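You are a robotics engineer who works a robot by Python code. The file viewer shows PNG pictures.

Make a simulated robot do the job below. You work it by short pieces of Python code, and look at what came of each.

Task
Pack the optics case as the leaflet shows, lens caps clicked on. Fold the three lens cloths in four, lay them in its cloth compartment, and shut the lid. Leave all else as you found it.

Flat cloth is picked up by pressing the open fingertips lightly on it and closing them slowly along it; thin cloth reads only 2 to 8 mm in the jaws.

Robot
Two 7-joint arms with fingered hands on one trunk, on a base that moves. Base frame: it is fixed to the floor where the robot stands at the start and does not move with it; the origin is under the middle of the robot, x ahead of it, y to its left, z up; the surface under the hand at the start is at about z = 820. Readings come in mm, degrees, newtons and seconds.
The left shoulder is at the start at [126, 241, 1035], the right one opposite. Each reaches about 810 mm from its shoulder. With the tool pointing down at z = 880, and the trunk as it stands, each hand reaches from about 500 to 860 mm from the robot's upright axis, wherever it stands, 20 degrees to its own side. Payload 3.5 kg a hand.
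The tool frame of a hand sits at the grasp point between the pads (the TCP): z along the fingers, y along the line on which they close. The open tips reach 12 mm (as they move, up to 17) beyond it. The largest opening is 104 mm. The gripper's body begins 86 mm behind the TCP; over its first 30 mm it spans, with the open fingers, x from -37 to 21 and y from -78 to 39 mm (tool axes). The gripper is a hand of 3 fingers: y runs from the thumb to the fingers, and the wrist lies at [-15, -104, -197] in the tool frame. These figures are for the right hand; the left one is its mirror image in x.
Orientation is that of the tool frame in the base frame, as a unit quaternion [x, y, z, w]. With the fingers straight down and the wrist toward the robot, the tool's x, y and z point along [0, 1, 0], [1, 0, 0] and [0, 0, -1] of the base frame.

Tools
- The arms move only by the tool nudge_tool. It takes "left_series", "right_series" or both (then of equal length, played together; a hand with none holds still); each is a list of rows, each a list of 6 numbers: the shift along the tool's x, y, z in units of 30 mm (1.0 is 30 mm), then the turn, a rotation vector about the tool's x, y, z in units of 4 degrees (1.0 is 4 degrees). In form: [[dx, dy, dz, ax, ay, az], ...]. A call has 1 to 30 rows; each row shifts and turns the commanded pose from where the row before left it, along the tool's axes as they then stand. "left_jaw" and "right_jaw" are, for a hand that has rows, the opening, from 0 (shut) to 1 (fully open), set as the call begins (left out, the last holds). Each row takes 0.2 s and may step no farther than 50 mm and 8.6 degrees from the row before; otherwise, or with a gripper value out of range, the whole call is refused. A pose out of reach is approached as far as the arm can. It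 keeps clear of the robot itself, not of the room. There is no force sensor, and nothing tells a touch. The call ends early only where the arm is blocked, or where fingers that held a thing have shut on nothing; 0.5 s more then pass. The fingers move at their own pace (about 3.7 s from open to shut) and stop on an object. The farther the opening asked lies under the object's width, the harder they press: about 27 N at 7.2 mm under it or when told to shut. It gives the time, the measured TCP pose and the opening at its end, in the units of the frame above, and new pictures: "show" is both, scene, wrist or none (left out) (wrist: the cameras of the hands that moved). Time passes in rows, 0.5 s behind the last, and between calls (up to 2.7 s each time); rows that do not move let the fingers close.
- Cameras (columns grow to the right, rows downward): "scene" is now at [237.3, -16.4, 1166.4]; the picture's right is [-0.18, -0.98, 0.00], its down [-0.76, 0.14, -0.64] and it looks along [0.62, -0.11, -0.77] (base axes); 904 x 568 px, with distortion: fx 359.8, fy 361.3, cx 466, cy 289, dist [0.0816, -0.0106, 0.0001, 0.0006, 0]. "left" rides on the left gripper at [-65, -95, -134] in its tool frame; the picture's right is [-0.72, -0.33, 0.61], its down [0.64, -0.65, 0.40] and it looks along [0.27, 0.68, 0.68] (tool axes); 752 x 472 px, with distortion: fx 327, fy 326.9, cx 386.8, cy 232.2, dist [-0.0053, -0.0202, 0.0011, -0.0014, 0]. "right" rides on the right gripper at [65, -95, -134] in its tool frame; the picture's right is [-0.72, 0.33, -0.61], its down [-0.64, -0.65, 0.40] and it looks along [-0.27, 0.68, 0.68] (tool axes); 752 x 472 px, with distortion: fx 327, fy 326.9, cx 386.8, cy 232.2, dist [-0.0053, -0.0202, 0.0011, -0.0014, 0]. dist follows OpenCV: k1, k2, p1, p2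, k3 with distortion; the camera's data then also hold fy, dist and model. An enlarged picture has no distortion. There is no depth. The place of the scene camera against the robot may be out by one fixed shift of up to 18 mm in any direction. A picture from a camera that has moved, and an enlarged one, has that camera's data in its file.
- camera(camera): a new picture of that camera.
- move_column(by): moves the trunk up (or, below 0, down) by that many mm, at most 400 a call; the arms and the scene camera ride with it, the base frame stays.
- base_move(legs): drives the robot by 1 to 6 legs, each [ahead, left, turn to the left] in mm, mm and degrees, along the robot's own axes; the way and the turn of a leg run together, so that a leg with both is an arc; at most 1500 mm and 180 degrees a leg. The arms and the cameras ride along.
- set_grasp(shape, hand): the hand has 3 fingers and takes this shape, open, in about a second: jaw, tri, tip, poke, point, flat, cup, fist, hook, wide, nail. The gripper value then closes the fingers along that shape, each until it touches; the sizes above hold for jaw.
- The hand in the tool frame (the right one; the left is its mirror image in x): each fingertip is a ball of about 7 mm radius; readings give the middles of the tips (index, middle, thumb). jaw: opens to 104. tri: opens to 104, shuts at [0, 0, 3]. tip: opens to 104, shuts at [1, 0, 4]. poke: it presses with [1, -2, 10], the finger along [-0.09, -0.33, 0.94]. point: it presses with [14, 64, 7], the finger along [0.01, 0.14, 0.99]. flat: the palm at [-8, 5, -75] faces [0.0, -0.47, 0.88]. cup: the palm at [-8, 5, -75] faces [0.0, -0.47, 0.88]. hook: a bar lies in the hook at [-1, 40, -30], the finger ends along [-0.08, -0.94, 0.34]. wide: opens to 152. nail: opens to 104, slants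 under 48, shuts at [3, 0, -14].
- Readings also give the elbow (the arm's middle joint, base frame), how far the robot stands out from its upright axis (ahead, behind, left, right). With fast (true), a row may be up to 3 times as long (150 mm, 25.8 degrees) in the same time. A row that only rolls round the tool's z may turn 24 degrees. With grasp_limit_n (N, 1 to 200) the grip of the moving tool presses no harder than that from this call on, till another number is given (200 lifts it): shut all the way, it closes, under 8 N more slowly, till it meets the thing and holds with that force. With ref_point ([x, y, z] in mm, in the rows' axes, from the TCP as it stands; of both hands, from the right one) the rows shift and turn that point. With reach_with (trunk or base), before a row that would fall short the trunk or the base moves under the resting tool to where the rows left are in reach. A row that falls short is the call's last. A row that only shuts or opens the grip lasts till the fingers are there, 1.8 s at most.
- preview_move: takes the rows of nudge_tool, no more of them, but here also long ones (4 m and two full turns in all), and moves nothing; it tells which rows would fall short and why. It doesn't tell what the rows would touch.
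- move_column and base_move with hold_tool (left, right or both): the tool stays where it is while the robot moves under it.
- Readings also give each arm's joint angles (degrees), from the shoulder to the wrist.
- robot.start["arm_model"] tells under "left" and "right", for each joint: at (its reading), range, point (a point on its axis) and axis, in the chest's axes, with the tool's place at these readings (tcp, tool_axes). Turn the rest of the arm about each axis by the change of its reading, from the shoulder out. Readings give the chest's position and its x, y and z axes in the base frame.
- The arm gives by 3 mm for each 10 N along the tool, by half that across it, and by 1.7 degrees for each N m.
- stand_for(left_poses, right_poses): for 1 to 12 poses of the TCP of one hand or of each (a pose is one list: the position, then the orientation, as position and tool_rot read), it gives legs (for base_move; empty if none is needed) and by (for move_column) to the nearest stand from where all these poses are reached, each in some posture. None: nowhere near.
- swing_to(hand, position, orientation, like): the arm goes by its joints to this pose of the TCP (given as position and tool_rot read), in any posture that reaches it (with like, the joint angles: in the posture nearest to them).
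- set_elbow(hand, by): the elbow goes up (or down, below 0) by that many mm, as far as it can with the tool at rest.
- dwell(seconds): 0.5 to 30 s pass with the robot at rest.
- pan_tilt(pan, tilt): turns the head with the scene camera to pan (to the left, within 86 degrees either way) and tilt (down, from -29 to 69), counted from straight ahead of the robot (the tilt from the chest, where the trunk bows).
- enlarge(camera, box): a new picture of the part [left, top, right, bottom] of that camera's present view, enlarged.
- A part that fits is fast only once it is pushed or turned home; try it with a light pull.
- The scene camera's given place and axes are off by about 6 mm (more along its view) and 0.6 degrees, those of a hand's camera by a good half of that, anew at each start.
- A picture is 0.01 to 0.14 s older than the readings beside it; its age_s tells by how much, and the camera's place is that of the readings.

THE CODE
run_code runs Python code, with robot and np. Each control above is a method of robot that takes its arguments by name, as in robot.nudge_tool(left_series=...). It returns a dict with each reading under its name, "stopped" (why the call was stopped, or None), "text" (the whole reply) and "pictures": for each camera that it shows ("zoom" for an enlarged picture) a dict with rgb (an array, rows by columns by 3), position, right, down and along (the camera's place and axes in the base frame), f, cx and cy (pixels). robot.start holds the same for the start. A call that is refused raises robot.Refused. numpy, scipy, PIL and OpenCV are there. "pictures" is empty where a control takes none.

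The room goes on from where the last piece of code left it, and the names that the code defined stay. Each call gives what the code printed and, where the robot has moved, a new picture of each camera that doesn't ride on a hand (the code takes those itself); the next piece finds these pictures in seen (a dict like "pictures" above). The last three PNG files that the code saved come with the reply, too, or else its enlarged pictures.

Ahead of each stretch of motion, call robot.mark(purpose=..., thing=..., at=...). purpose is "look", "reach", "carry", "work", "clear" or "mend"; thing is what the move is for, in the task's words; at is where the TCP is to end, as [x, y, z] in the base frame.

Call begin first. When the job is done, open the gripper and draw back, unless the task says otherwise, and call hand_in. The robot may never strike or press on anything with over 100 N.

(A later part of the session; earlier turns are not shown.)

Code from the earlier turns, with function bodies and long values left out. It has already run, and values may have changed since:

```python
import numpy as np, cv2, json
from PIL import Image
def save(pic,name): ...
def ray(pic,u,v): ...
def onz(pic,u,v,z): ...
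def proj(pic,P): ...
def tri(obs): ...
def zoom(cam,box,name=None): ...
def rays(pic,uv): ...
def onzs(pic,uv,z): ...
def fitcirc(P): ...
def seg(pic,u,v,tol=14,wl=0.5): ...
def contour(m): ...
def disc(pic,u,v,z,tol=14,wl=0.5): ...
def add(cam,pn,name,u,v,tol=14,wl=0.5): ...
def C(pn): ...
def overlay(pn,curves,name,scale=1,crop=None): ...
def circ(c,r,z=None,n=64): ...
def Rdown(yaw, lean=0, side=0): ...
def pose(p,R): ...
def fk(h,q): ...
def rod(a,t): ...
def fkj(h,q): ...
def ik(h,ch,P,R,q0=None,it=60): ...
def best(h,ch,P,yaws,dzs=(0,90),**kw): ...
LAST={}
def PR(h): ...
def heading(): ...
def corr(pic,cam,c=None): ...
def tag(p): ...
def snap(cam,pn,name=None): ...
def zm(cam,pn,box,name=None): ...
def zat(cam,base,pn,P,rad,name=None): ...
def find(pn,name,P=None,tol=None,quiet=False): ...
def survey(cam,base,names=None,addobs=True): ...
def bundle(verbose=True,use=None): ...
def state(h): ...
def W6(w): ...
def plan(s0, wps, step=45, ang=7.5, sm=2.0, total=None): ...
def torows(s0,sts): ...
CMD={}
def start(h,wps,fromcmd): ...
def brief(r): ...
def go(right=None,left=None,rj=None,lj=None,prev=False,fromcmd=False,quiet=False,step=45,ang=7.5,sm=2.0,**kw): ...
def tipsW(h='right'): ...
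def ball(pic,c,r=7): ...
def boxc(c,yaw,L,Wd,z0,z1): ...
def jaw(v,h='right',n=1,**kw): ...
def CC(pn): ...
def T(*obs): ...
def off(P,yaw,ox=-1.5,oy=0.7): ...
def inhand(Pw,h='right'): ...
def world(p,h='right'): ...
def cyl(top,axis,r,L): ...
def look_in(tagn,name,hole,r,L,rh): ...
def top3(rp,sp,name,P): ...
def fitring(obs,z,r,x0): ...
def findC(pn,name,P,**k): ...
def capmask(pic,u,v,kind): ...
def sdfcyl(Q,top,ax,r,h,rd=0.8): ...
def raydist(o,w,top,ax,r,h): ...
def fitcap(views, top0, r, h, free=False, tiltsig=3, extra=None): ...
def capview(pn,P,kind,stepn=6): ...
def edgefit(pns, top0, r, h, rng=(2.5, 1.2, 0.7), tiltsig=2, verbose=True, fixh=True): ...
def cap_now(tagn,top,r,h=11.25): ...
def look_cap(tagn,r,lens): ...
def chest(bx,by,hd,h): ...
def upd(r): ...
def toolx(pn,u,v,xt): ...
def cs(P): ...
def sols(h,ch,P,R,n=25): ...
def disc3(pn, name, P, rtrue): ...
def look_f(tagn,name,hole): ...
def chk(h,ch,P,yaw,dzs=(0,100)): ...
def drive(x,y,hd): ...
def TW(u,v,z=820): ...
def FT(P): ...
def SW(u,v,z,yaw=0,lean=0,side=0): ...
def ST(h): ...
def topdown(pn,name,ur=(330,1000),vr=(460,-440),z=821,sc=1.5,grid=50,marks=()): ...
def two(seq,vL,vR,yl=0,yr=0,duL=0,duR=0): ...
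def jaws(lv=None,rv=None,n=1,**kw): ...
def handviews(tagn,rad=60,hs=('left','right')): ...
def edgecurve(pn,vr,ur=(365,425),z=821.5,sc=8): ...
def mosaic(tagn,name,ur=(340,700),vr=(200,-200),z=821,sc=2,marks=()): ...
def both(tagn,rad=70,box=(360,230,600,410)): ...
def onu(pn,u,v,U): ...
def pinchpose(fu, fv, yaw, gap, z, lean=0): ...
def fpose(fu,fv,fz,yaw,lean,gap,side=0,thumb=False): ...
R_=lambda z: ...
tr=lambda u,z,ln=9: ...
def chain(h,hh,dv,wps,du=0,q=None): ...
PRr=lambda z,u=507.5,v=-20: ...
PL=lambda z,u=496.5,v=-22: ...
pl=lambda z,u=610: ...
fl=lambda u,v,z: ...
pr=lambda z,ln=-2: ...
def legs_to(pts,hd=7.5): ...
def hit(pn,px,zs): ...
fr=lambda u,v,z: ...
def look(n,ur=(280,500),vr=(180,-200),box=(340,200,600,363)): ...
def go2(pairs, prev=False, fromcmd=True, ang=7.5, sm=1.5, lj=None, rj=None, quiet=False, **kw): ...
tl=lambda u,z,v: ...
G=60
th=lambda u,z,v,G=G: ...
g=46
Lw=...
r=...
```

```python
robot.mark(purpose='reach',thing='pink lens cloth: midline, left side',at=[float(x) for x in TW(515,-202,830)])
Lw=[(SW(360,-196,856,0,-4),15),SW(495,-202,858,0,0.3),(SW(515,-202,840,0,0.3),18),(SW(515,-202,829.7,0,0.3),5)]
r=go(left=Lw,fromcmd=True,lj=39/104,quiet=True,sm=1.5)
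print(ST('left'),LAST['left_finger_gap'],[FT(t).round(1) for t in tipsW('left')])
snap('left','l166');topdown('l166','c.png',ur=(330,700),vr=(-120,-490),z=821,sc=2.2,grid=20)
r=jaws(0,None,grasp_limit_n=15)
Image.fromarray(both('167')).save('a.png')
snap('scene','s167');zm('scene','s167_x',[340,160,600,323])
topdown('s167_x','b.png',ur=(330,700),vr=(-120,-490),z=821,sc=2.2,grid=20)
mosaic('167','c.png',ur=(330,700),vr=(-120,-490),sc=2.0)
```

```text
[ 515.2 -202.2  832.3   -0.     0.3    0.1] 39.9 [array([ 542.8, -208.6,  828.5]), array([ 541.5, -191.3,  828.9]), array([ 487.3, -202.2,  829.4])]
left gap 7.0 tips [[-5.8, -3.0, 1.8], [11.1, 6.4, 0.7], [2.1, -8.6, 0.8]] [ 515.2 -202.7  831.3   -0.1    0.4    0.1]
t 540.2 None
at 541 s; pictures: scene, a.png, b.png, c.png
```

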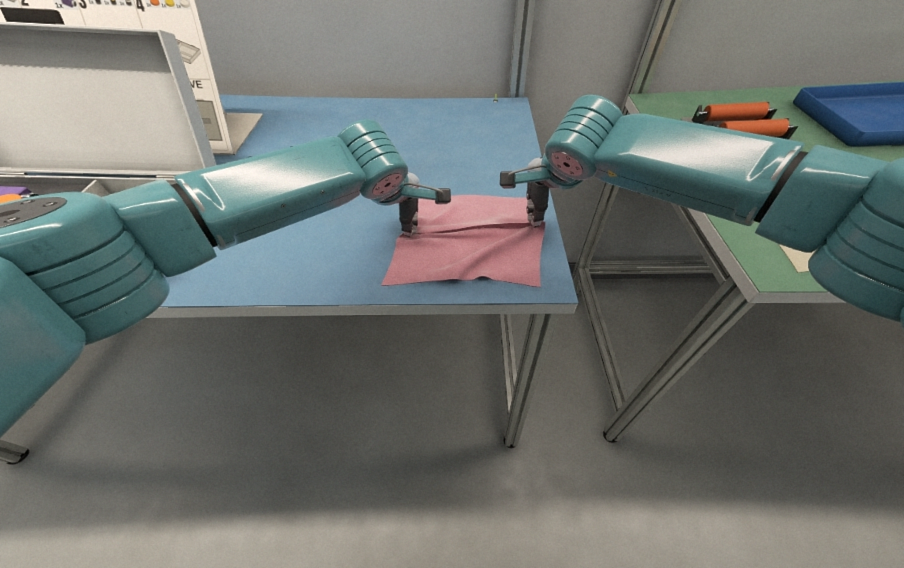

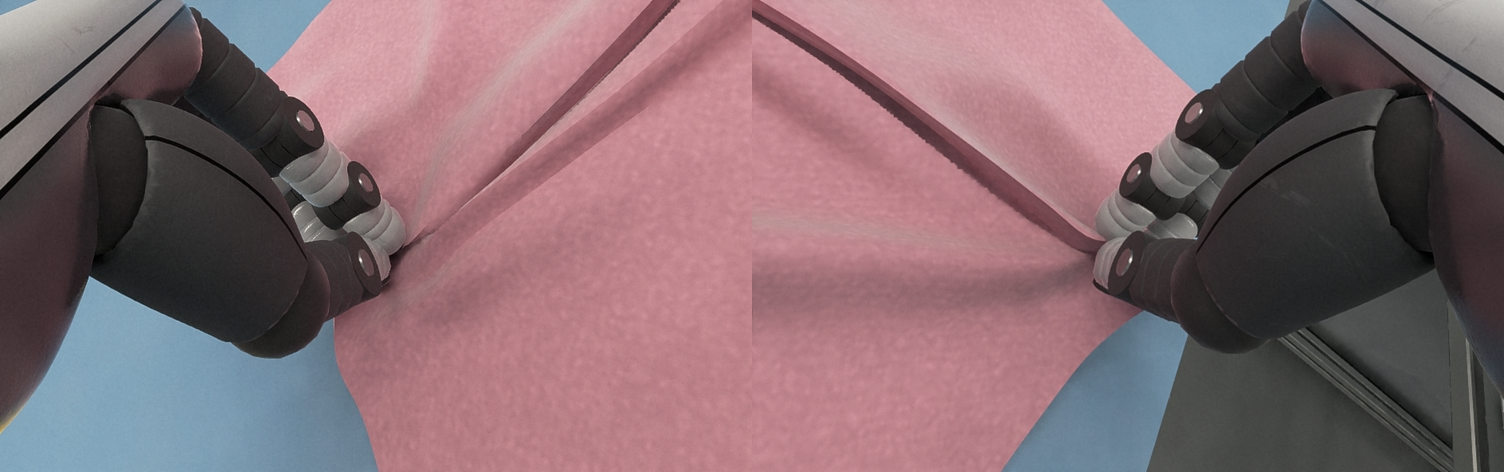

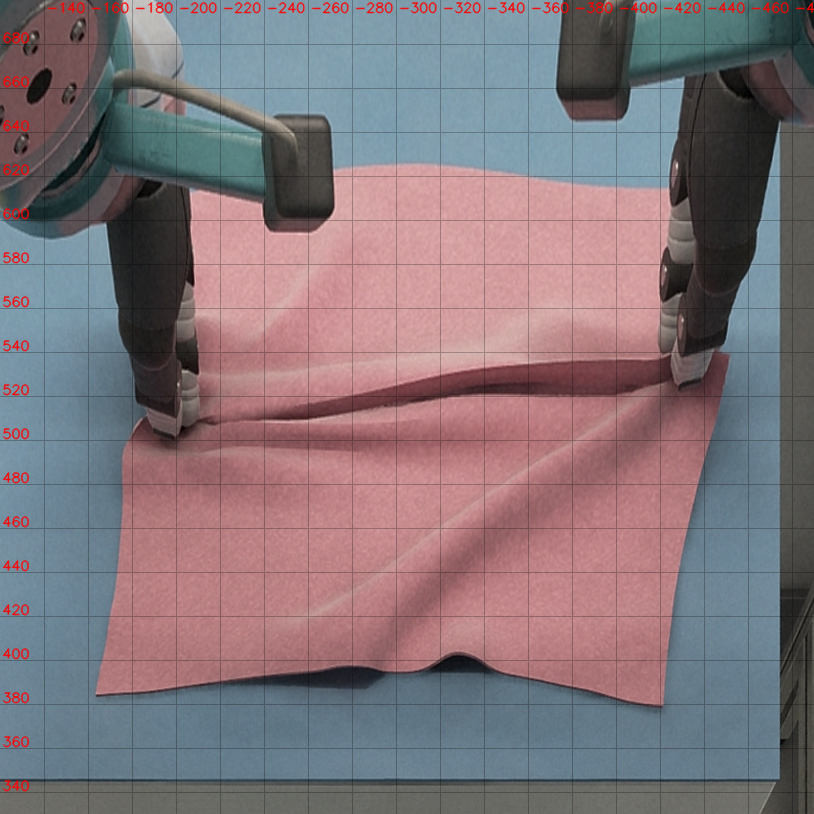

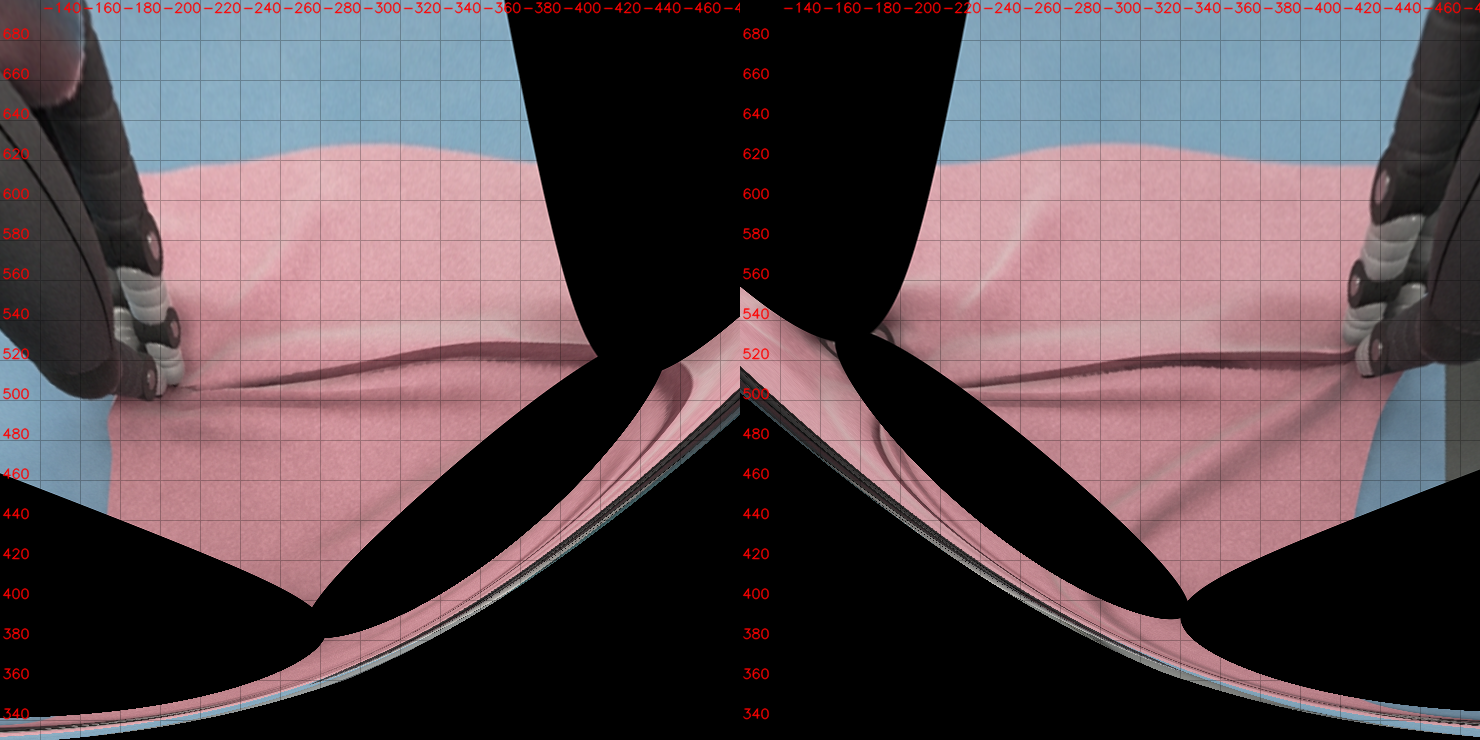

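```python
robot.mark(purpose='work',thing='pink lens cloth: first fold',at=[float(x) for x in TW(345,-196,985)])
r=go(left=[(SW(516,-201,855,0,0.3),6)],fromcmd=True,quiet=True,sm=1)
print(ST('left'),LAST['left_finger_gap'],LAST['left_fingertips'],r['stopped'])
Image.fromarray(both('168')).save('a.png')
snap('scene','s168');zm('scene','s168_x',[340,160,600,323],'b.png')
```

```text
[ 516.1 -201.9  854.9   -0.1    0.3    0.1] 0.0 [[-5.7, -6.9, -0.1], [10.9, 3.6, 3.2], [4.7, -8.2, 1.2]] None
at 542 s; pictures: scene, a.png, b.png
```

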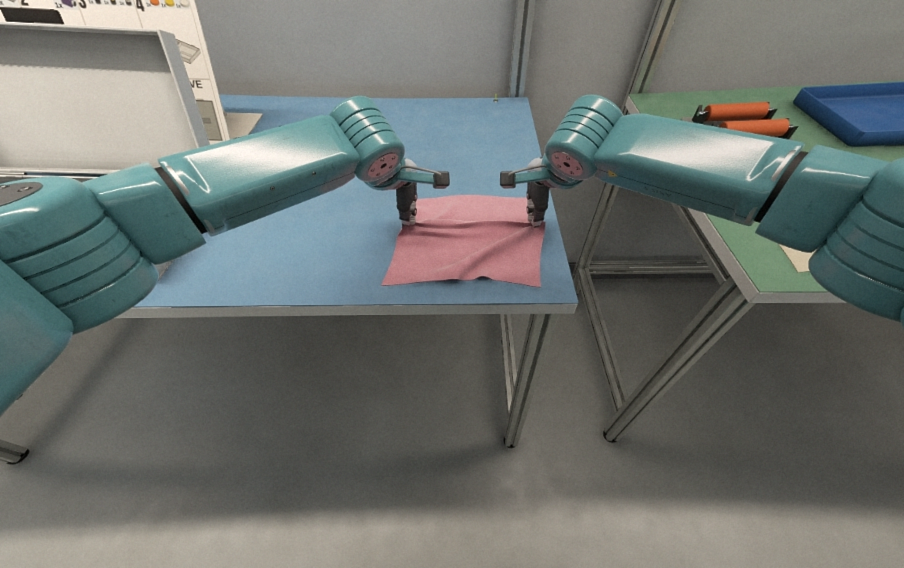

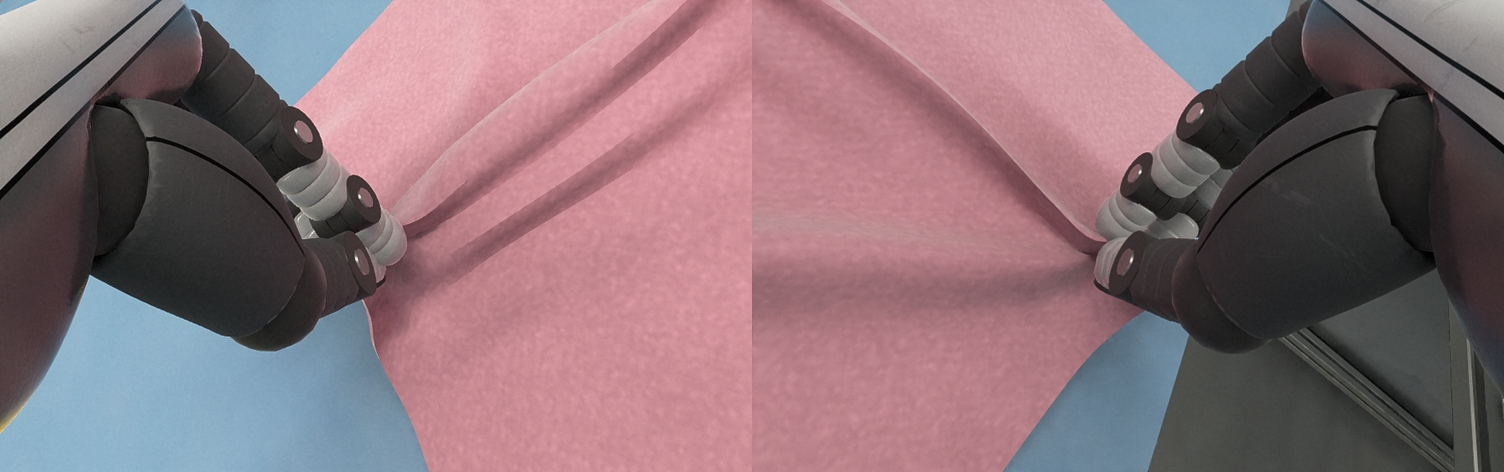

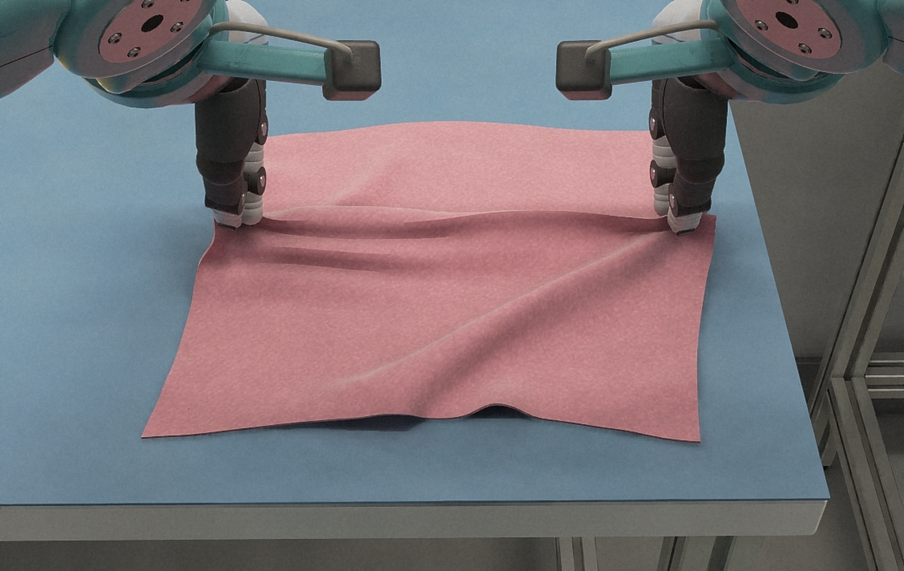

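```python
P=[(SW(517,-200,900,0,0),SW(517,-423,900,0,0),15),(SW(505,-198,955,0,0),SW(507,-422,955,0,0),20),(SW(440,-197,990,0,0),SW(443,-421,990,0,0),22),(SW(400,-197,990,0,0),SW(403,-421,990,0,0),20)]
r=go2(P,prev=True)
if 'every row' in r['text']:
    r=go2(P)
    print(LAST['left_fingertips'],LAST['right_fingertips'])
    snap('left','l169');snap('right','r169');snap('scene','s169')
    zm('scene','s169_x',[340,160,600,323],'b.png')
    a=np.asarray(zm('left','l169_x',[370,250,610,400])['rgb']).astype(np.uint8);b=np.asarray(zm('right','r169_x',[160,250,400,400])['rgb']).astype(np.uint8)
    Image.fromarray(np.concatenate([a,b],1)).save('a.png')
```

```text
13 rows: every row is in reach
left fingertips at the last pose, as now bent (base frame): [[460.0, -1040.0, 990.0], [469.0, -1023.0, 987.0], [457.0, -1030.0, 989.0]]
right fingertips at the last pose, as now bent (base frame): [[494.0, -1250.0, 987.0], [496.0, -1266.0, 987.0], [483.0, -1258.0, 988.0]]
left [  466.4 -1034.4   989.9     7.     -0.1     0.2] gap 0.0 q [ 98.  31. -78. 104.  56. -89.  69.]
right [  496.7 -1256.3   990.3     7.     -0.1    -0.1] gap 0.0 q [ 103.   34.  -83.  104. -121.   84. -110.]
t 545.7 stopped None trunk [-234.0, 520.0]
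[[-5.3, -8.7, -0.4], [10.9, 3.6, 3.2], [4.7, -8.2, 1.2]] [[6.0, -0.6, 3.2], [-9.6, -0.7, 3.1], [-1.2, -12.8, 2.6]]
at 547 s; pictures: scene, b.png, a.png
```

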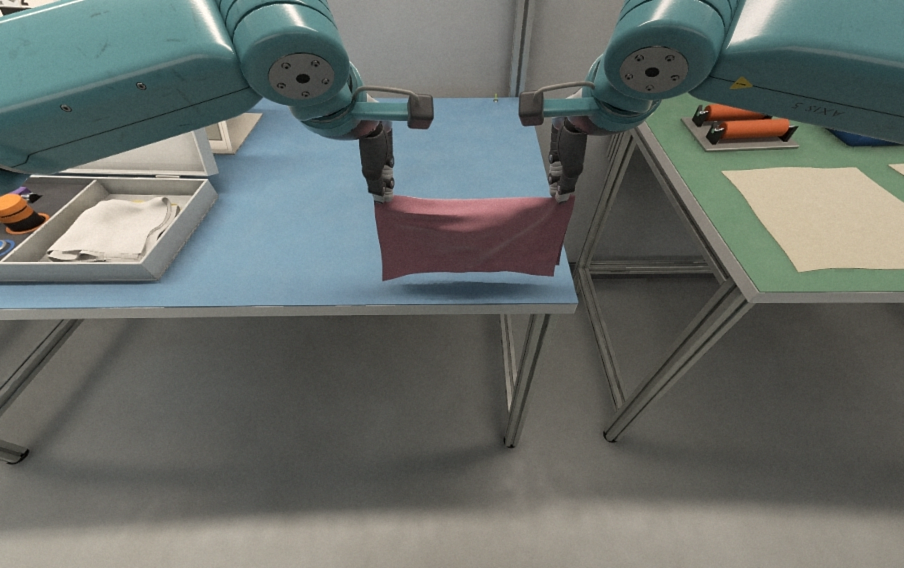

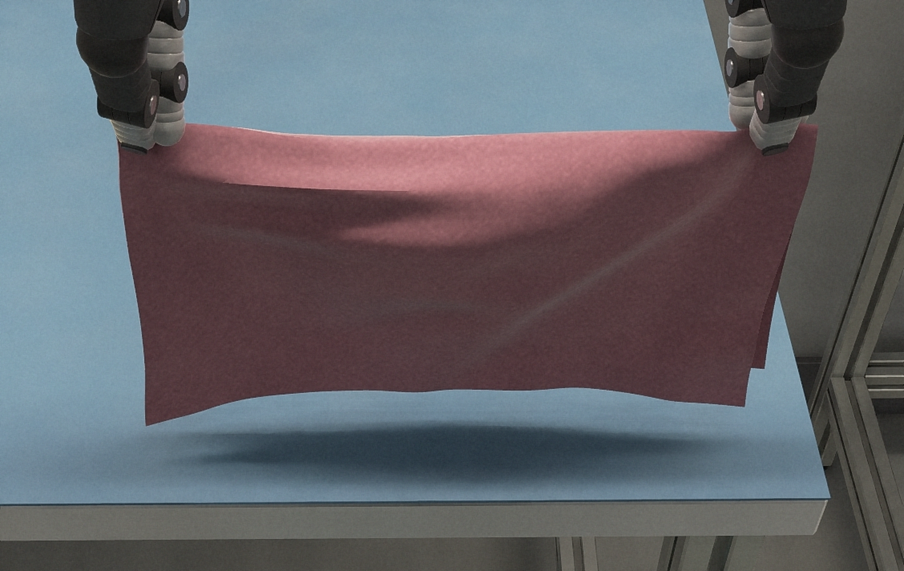

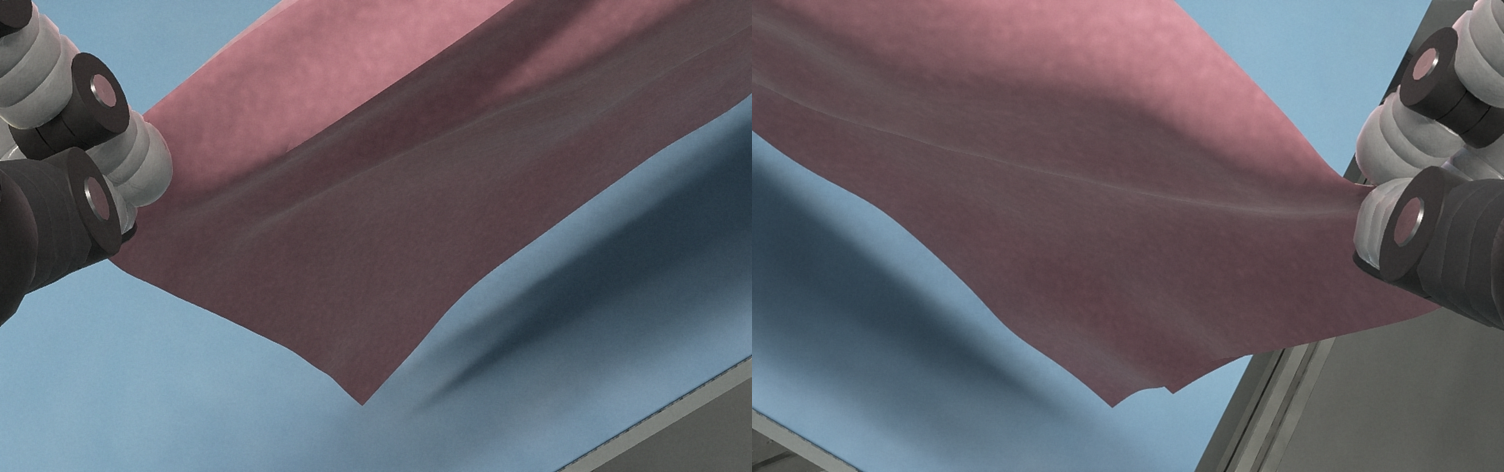

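```python
for nm,a,b in (('near L',('s169_x',146,425),('l169_x',362,405)),('near R',('s169_x',745,406),('r169_x',1112-752,407)),('far R',('s169_x',764,368),('r169_x',1173-752,393))):
    P,e=T(a,b);print(nm,FT(P).round(1),np.round(e,1))
print(ST('left'),ST('right'))
for px in((300,393),(450,389),(580,388)): print([onu('s169_x',*px,U).round() for U in(380,395,410)])
```

```text
near L [ 383.7 -166.6  830.5] [1. 1.]
near R [ 384.9 -438.9  838.6] [0.6 0.6]
far R [ 389.9 -444.8  858.2] [0.3 0.3]
[ 399.8 -197.6  989.9   -0.    -0.1    0.2] [ 402.8 -421.5  990.3   -0.    -0.1   -0.1]
[array([ 380., -240.,  855.]), array([ 395., -238.,  839.]), array([ 410., -235.,  822.])]
[array([ 380., -306.,  857.]), array([ 395., -306.,  841.]), array([ 410., -307.,  824.])]
[array([ 380., -363.,  857.]), array([ 395., -366.,  841.]), array([ 410., -368.,  824.])]
at 547 s; pictures: none, as the robot has not moved
```

```python
robot.mark(purpose='carry',thing='pink lens cloth: lay the half-folded strip at the table edge',at=[float(x) for x in TW(444,-197,840)])
pth=[(332,985,0,22),(325,970,0,15),(323,912,0,22),(365,880,2,18),(420,853,6,16),(444,841,8,10)]
P=[(SW(u,-196,z,0,0),SW(u+d,-421,z,0,0),s) for u,z,d,s in pth]
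r=go2(P,prev=True)
if 'every row' in r['text']:
    r=go2(P)
    print(LAST['left_fingertips'],LAST['right_fingertips'])
    look(170,vr=(-120,-500))
```

```text
19 rows: every row is in reach
left fingertips at the last pose, as now bent (base frame): [[503.0, -1034.0, 841.0], [512.0, -1016.0, 838.0], [501.0, -1024.0, 840.0]]
right fingertips at the last pose, as now bent (base frame): [[543.0, -1244.0, 838.0], [545.0, -1260.0, 838.0], [532.0, -1253.0, 839.0]]
left [  510.2 -1028.    840.5     7.     -0.2     0.2] gap 0.0 q [ 86.  27. -87.  89.  42. -71.  69.]
right [  545.2 -1250.2   841.2     7.1     0.2    -0.1] gap 0.0 q [  89.   28.  -92.   88. -135.   66. -110.]
t 551.0 stopped None trunk [-234.0, 520.0]
[[-4.9, -7.5, 0.4], [10.9, 3.6, 3.2], [4.4, -7.6, 0.7]] [[6.0, -0.6, 3.2], [-9.6, -0.7, 3.1], [-1.2, -12.8, 2.6]]
at 552 s; pictures: scene, a.png, b.png, c.png
```

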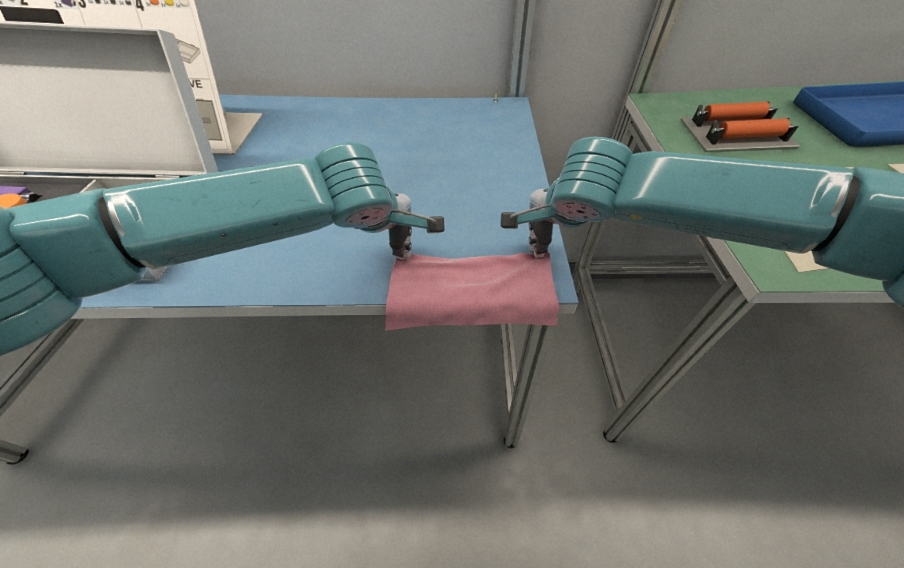

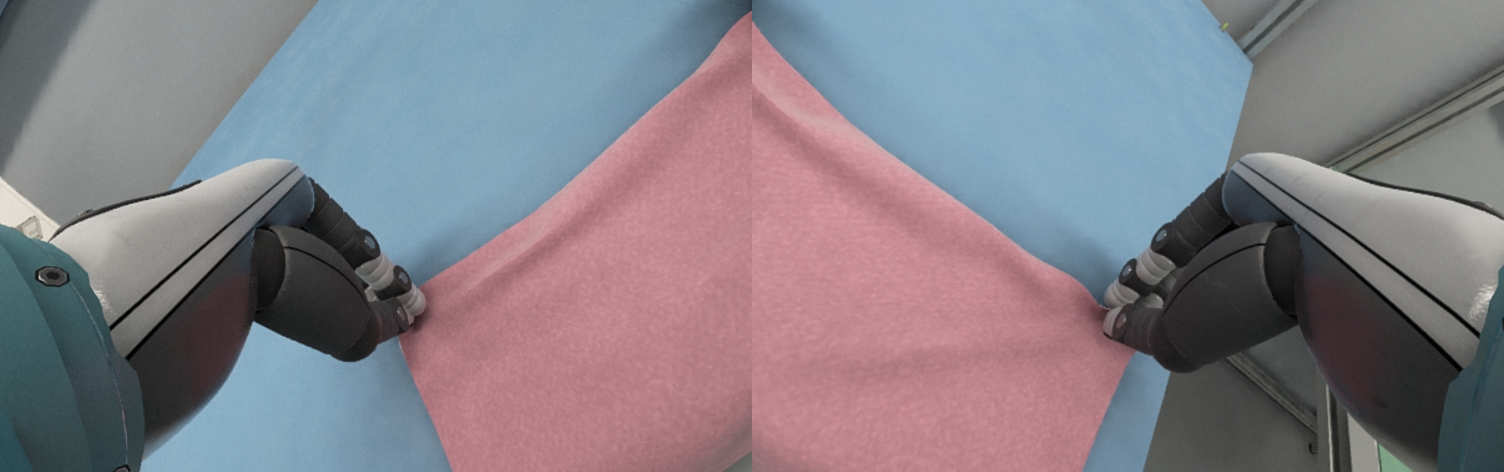

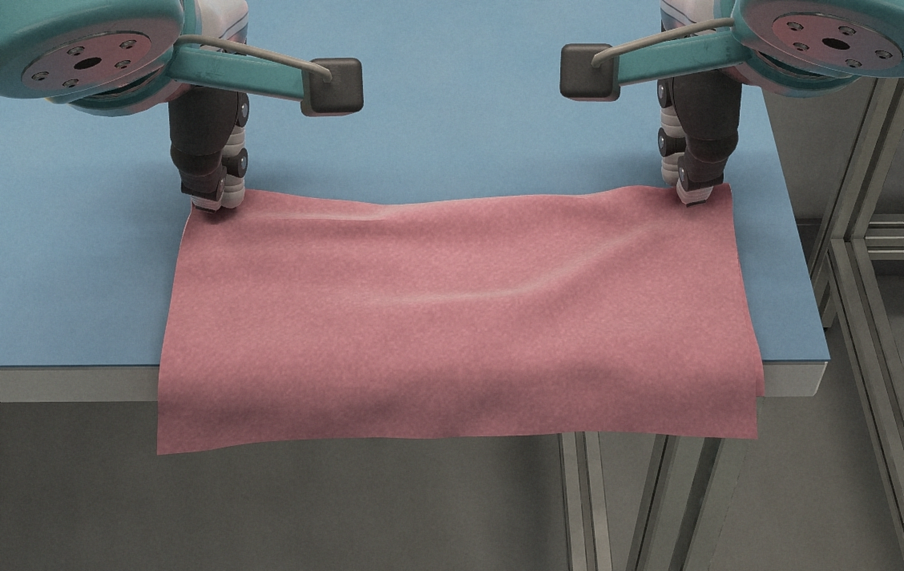

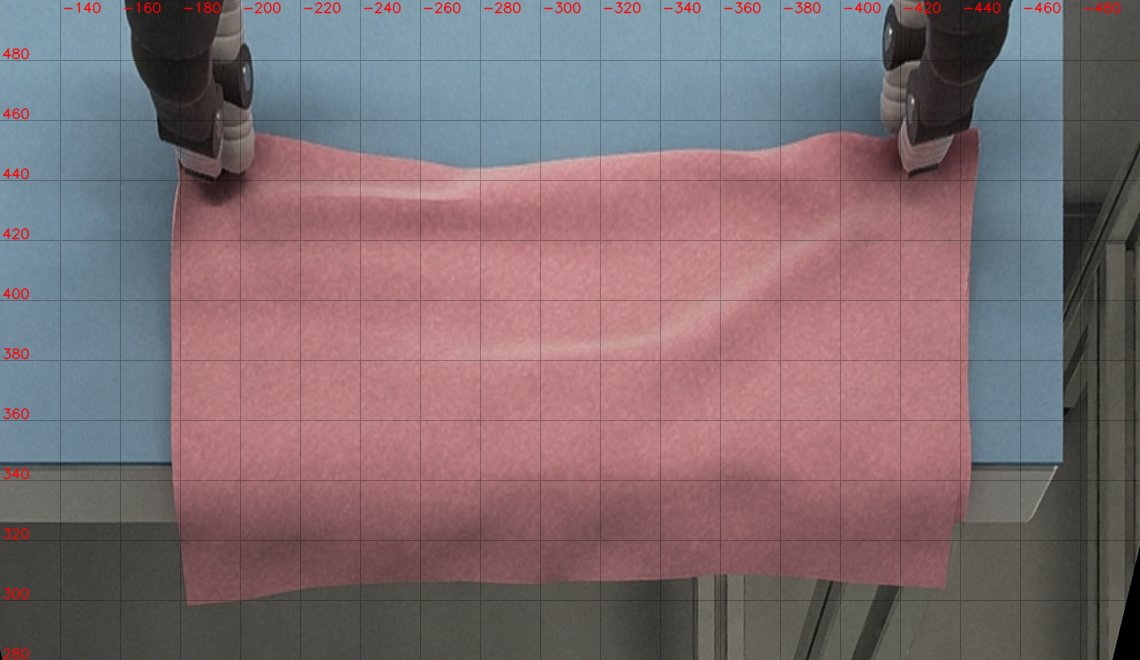

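```python
r=go(left=[(SW(444,-196,836,0,0),5)],right=[(SW(452,-421,837,0,0),5)],fromcmd=True,sm=0,quiet=True)
r=jaws(0.28,0.28)
g=29
robot.mark(purpose='work',thing='pink lens cloth: even the layers',at=[float(x) for x in TW(415,-205,836)])
P=[(SW(444,-197,858,0,-2),SW(452,-420,858,0,-2),15),
   (fpose(412,-205,852,0,-8,g),fpose(420,-412,852,0,-8,g),30),
   (fpose(402,-205,838,0,-8,g),fpose(410,-412,838,0,-8,g),15),
   (fpose(402,-205,827.9,0,-8,g),fpose(410,-412,828.3,0,-8,g),6)]
r=go2(P,prev=True)
if 'every row' in r['text']:
    r=go2(P,quiet=True)
    for h in('left','right'): print(h,[FT(t).round(1) for t in tipsW(h)],FT(CMD[h][:3]),ST(h))
    r=go2([(fpose(430,-205,827.9,0,-8,g),fpose(432,-412,828.3,0,-8,g),6)],quiet=True,sm=1)
    for h in('left','right'): print(h,[FT(t).round(1) for t in tipsW(h)],FT(CMD[h][:3]),ST(h))
    look(171,vr=(-120,-500))
```

```text
left gap 29.1 tips [[-5.7, 21.9, 3.9], [10.8, 21.6, 4.0], [-0.4, -23.1, 2.8]] [ 443.9 -196.6  835.9   -0.    -0.1    0.2]
right gap 27.7 tips [[6.2, 22.1, 4.2], [-11.1, 21.9, 4.1], [0.5, -22.7, 2.5]] [ 451.7 -421.7  837.3   -0.     0.2   -0.1]
t 553.9 None
8 rows: every row is in reach
left fingertips at the last pose, as now bent (base frame): [[470.0, -1048.0, 828.0], [468.0, -1031.0, 828.0], [425.0, -1047.0, 835.0]]
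right fingertips at the last pose, as now bent (base frame): [[502.0, -1240.0, 828.0], [504.0, -1257.0, 828.0], [458.0, -1251.0, 836.0]]
left [array([ 402.1, -211.4,  829.1]), array([ 401. , -194.5,  829.7]), array([ 357.7, -206. ,  836.3])] [ 381.  -205.   834.9] [ 381.  -205.7  835.9   -0.1   -7.8    0.1]
right [array([ 410.4, -406.3,  829.4]), array([ 409.4, -423.6,  829.1]), array([ 366.3, -412.2,  837.2])] [ 389.  -412.   835.3] [ 389.1 -412.6  836.6    0.2   -7.9    0.1]
left [array([ 428.5, -211.6,  829.2]), array([ 429.5, -194.2,  829. ]), array([ 385.1, -205.9,  836.4])] [ 409.  -205.   834.9] [ 408.4 -205.6  836.    -0.2   -7.9    0.1]
right [array([ 432.3, -406.2,  829.2]), array([ 431.3, -423.5,  828.9]), array([ 388.2, -412. ,  837.1])] [ 411.  -412.   835.3] [ 411.  -412.5  836.4    0.2   -8.     0. ]
at 558 s; pictures: scene, a.png, b.png, c.png
```

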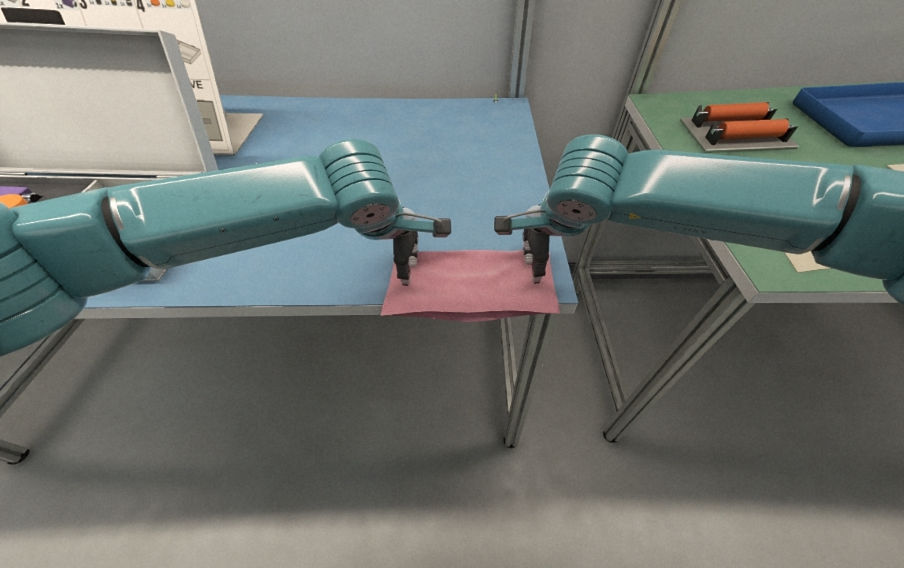

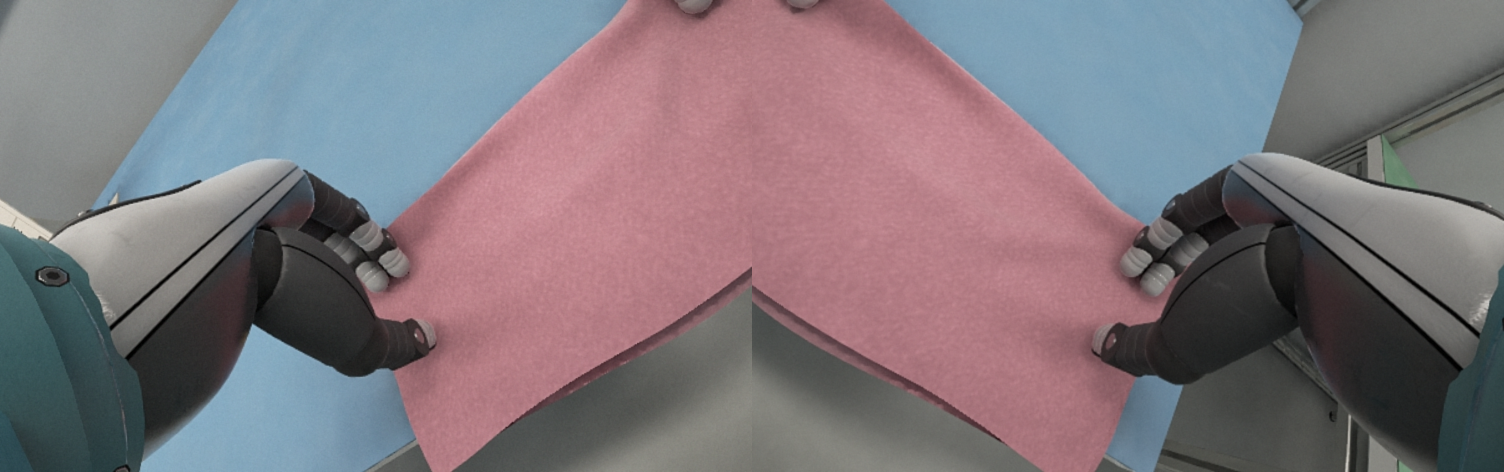

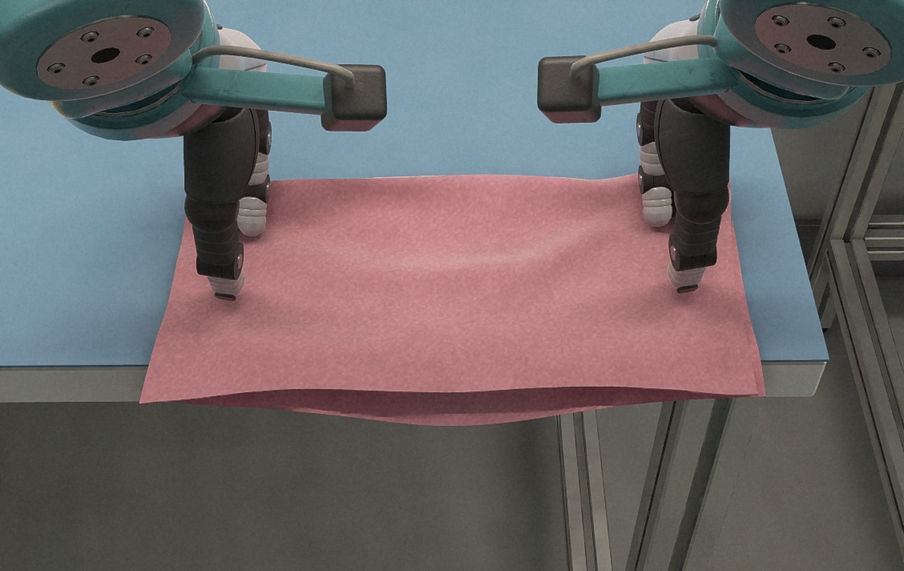

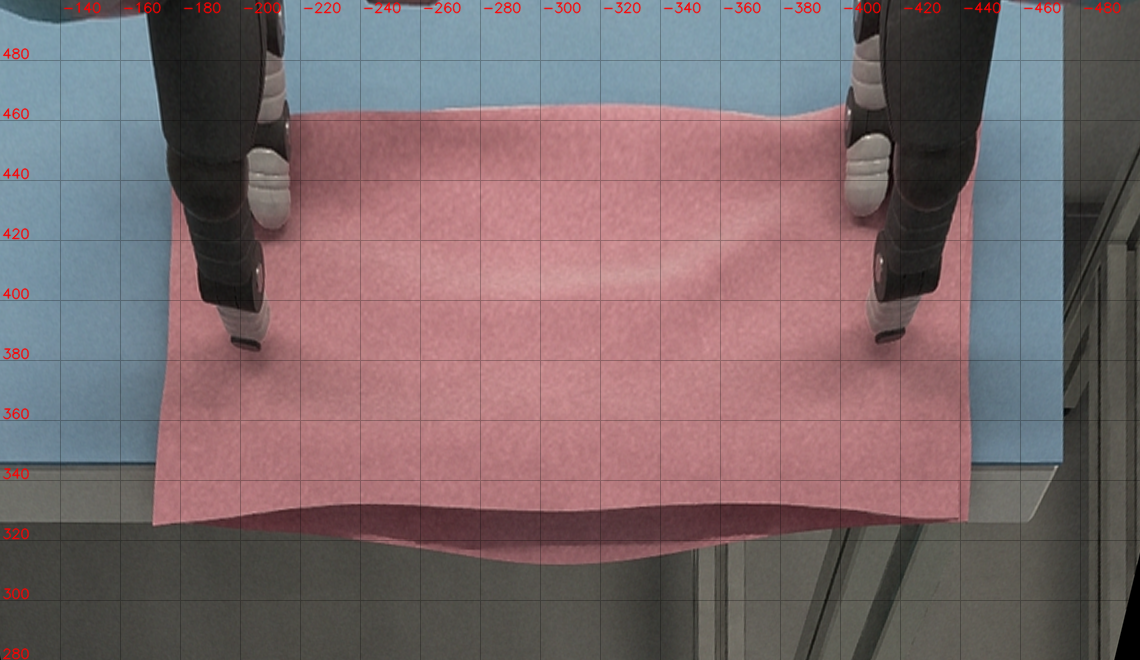

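```python
ims=[]
for z in (820,805,790):
    row=[]
    for pn in('s171_x','l171','r171'):
        topdown(pn,'a.png',ur=(300,370),vr=(-250,-390),z=z,sc=4,grid=10);row.append(np.array(Image.open('a.png')))
    ims.append(np.concatenate(row,1))
Image.fromarray(np.concatenate(ims,0)).save('a.png')
```

```text
at 558 s; pictures: a.png
```

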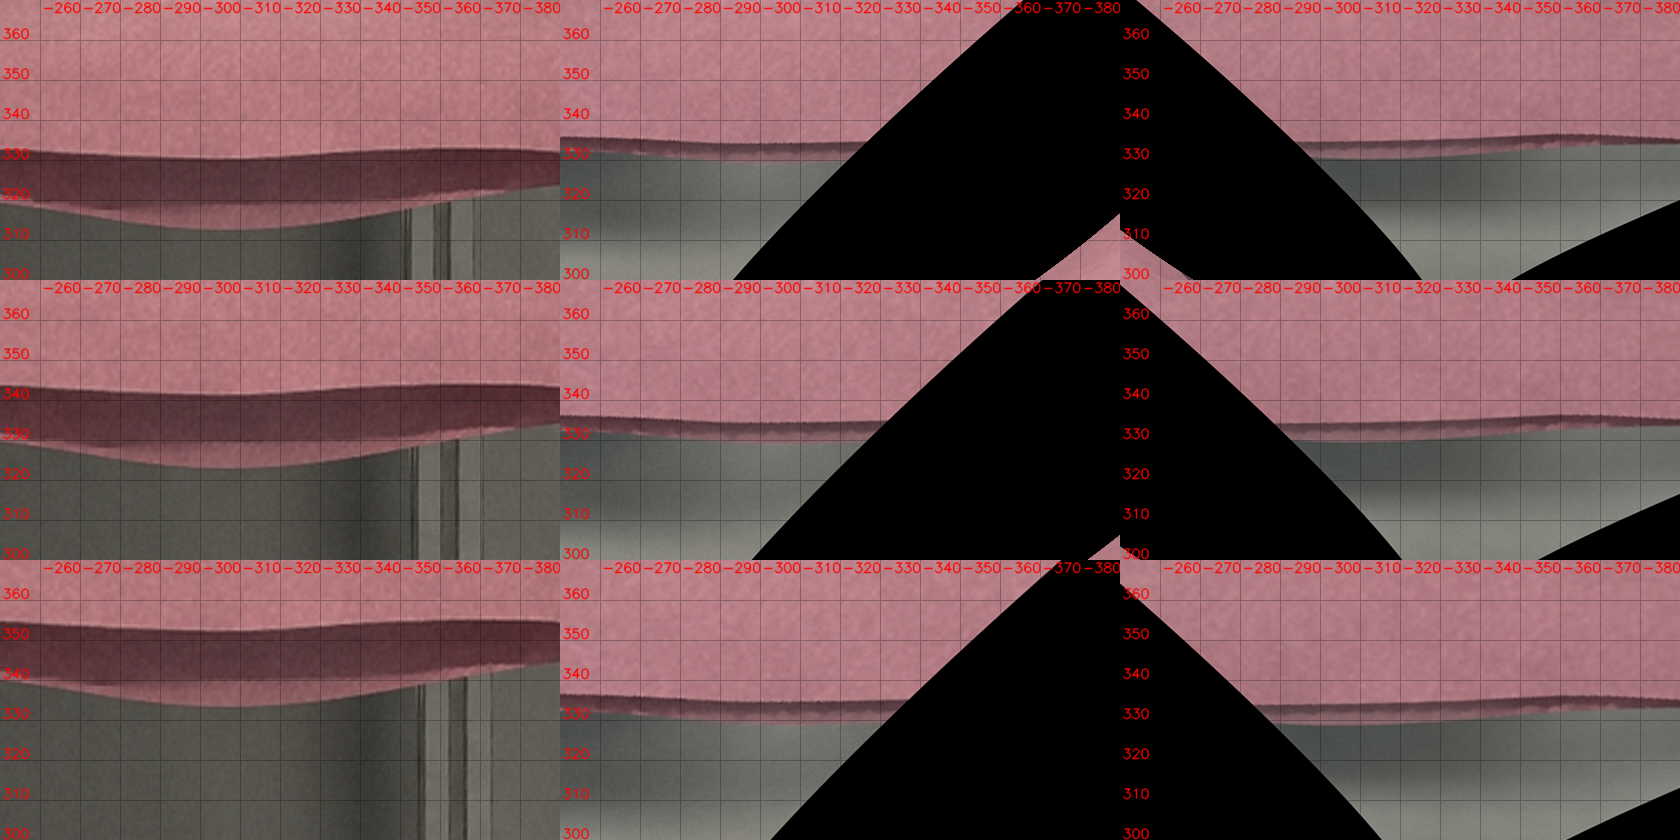

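```python
vg=-324
robot.mark(purpose='reach',thing='pink lens cloth: edge and crease for the second fold',at=[float(x) for x in TW(344,vg,834)])
P=[(fpose(424,-205,827.9,0,-8,g),fpose(426,-412,828.3,0,-8,g),4),
   (SW(402,-205,858,0,-5),SW(405,-413,858,0,-7),14)]
r=go2(P,sm=0.5,quiet=True)
P=[(SW(335,vg+95,880,0,12),SW(420,vg-100,868,0,-4),40),
   (SW(298,vg+25,854,0,42),SW(443,vg-82,866,0,-2),40),
   (th(290,799,vg),SW(447,vg-42,860,0,-2),30),
   (th(312,784,vg),SW(447,vg-10,855,0,-2),20),
   (th(339,783.5,vg),SW(447,vg,850,0,-2),12),
   (th(338,792,vg),None,5),(th(333,800,vg),None,6),(th(329,808,vg),None,6),(th(328,813,vg),None,6)]
r=go2(P,prev=True,sm=1)
if 'every row' in r['text']:
    r=go2(P,lj=G/104,rj=40/104,sm=1)
    for h in('left','right'): print(h,[FT(t).round(1) for t in tipsW(h)],FT(CMD[h][:3]),ST(h))
    Image.fromarray(both('172',rad=60)).save('a.png')
    snap('scene','s172');zm('scene','s172_x',[340,200,600,363],'b.png')
    topdown('s172_x','c.png',ur=(280,500),vr=(-120,-500),z=821,sc=3,grid=20)
```

```text
19 rows: every row is in reach
left fingertips at the last pose, as now bent (base frame): [[449.0, -1170.0, 857.0], [448.0, -1153.0, 858.0], [420.0, -1168.0, 824.0]]
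right fingertips at the last pose, as now bent (base frame): [[550.0, -1146.0, 846.0], [552.0, -1162.0, 846.0], [506.0, -1157.0, 848.0]]
left [  432.6 -1166.4   843.7     7.     49.8     0.2] gap 59.5 q [  63.   10. -101.  101.  -36.  -98.   98.]
right [  529.3 -1155.    850.3     7.1    -2.1    -0. ] gap 39.5 q [  90.   12.  -91.   77. -132.   71. -108.]
t 563.3 stopped None trunk [-234.0, 520.0]
left [array([ 377.3, -330.7,  869.7]), array([ 377.2, -313.6,  869.3]), array([ 327.4, -324.2,  813.1])] [ 350.3 -324.   843.6] [ 350.2 -324.5  843.7   -0.    49.8    0.2]
right [array([ 474.5, -319.1,  845.6]), array([ 474.6, -335.4,  845.8]), array([ 418.8, -325.5,  848.3])] [ 447. -324.  850.] [ 447.5 -325.   850.3    0.1   -2.1   -0. ]
at 563 s; pictures: scene, a.png, b.png, c.png
```

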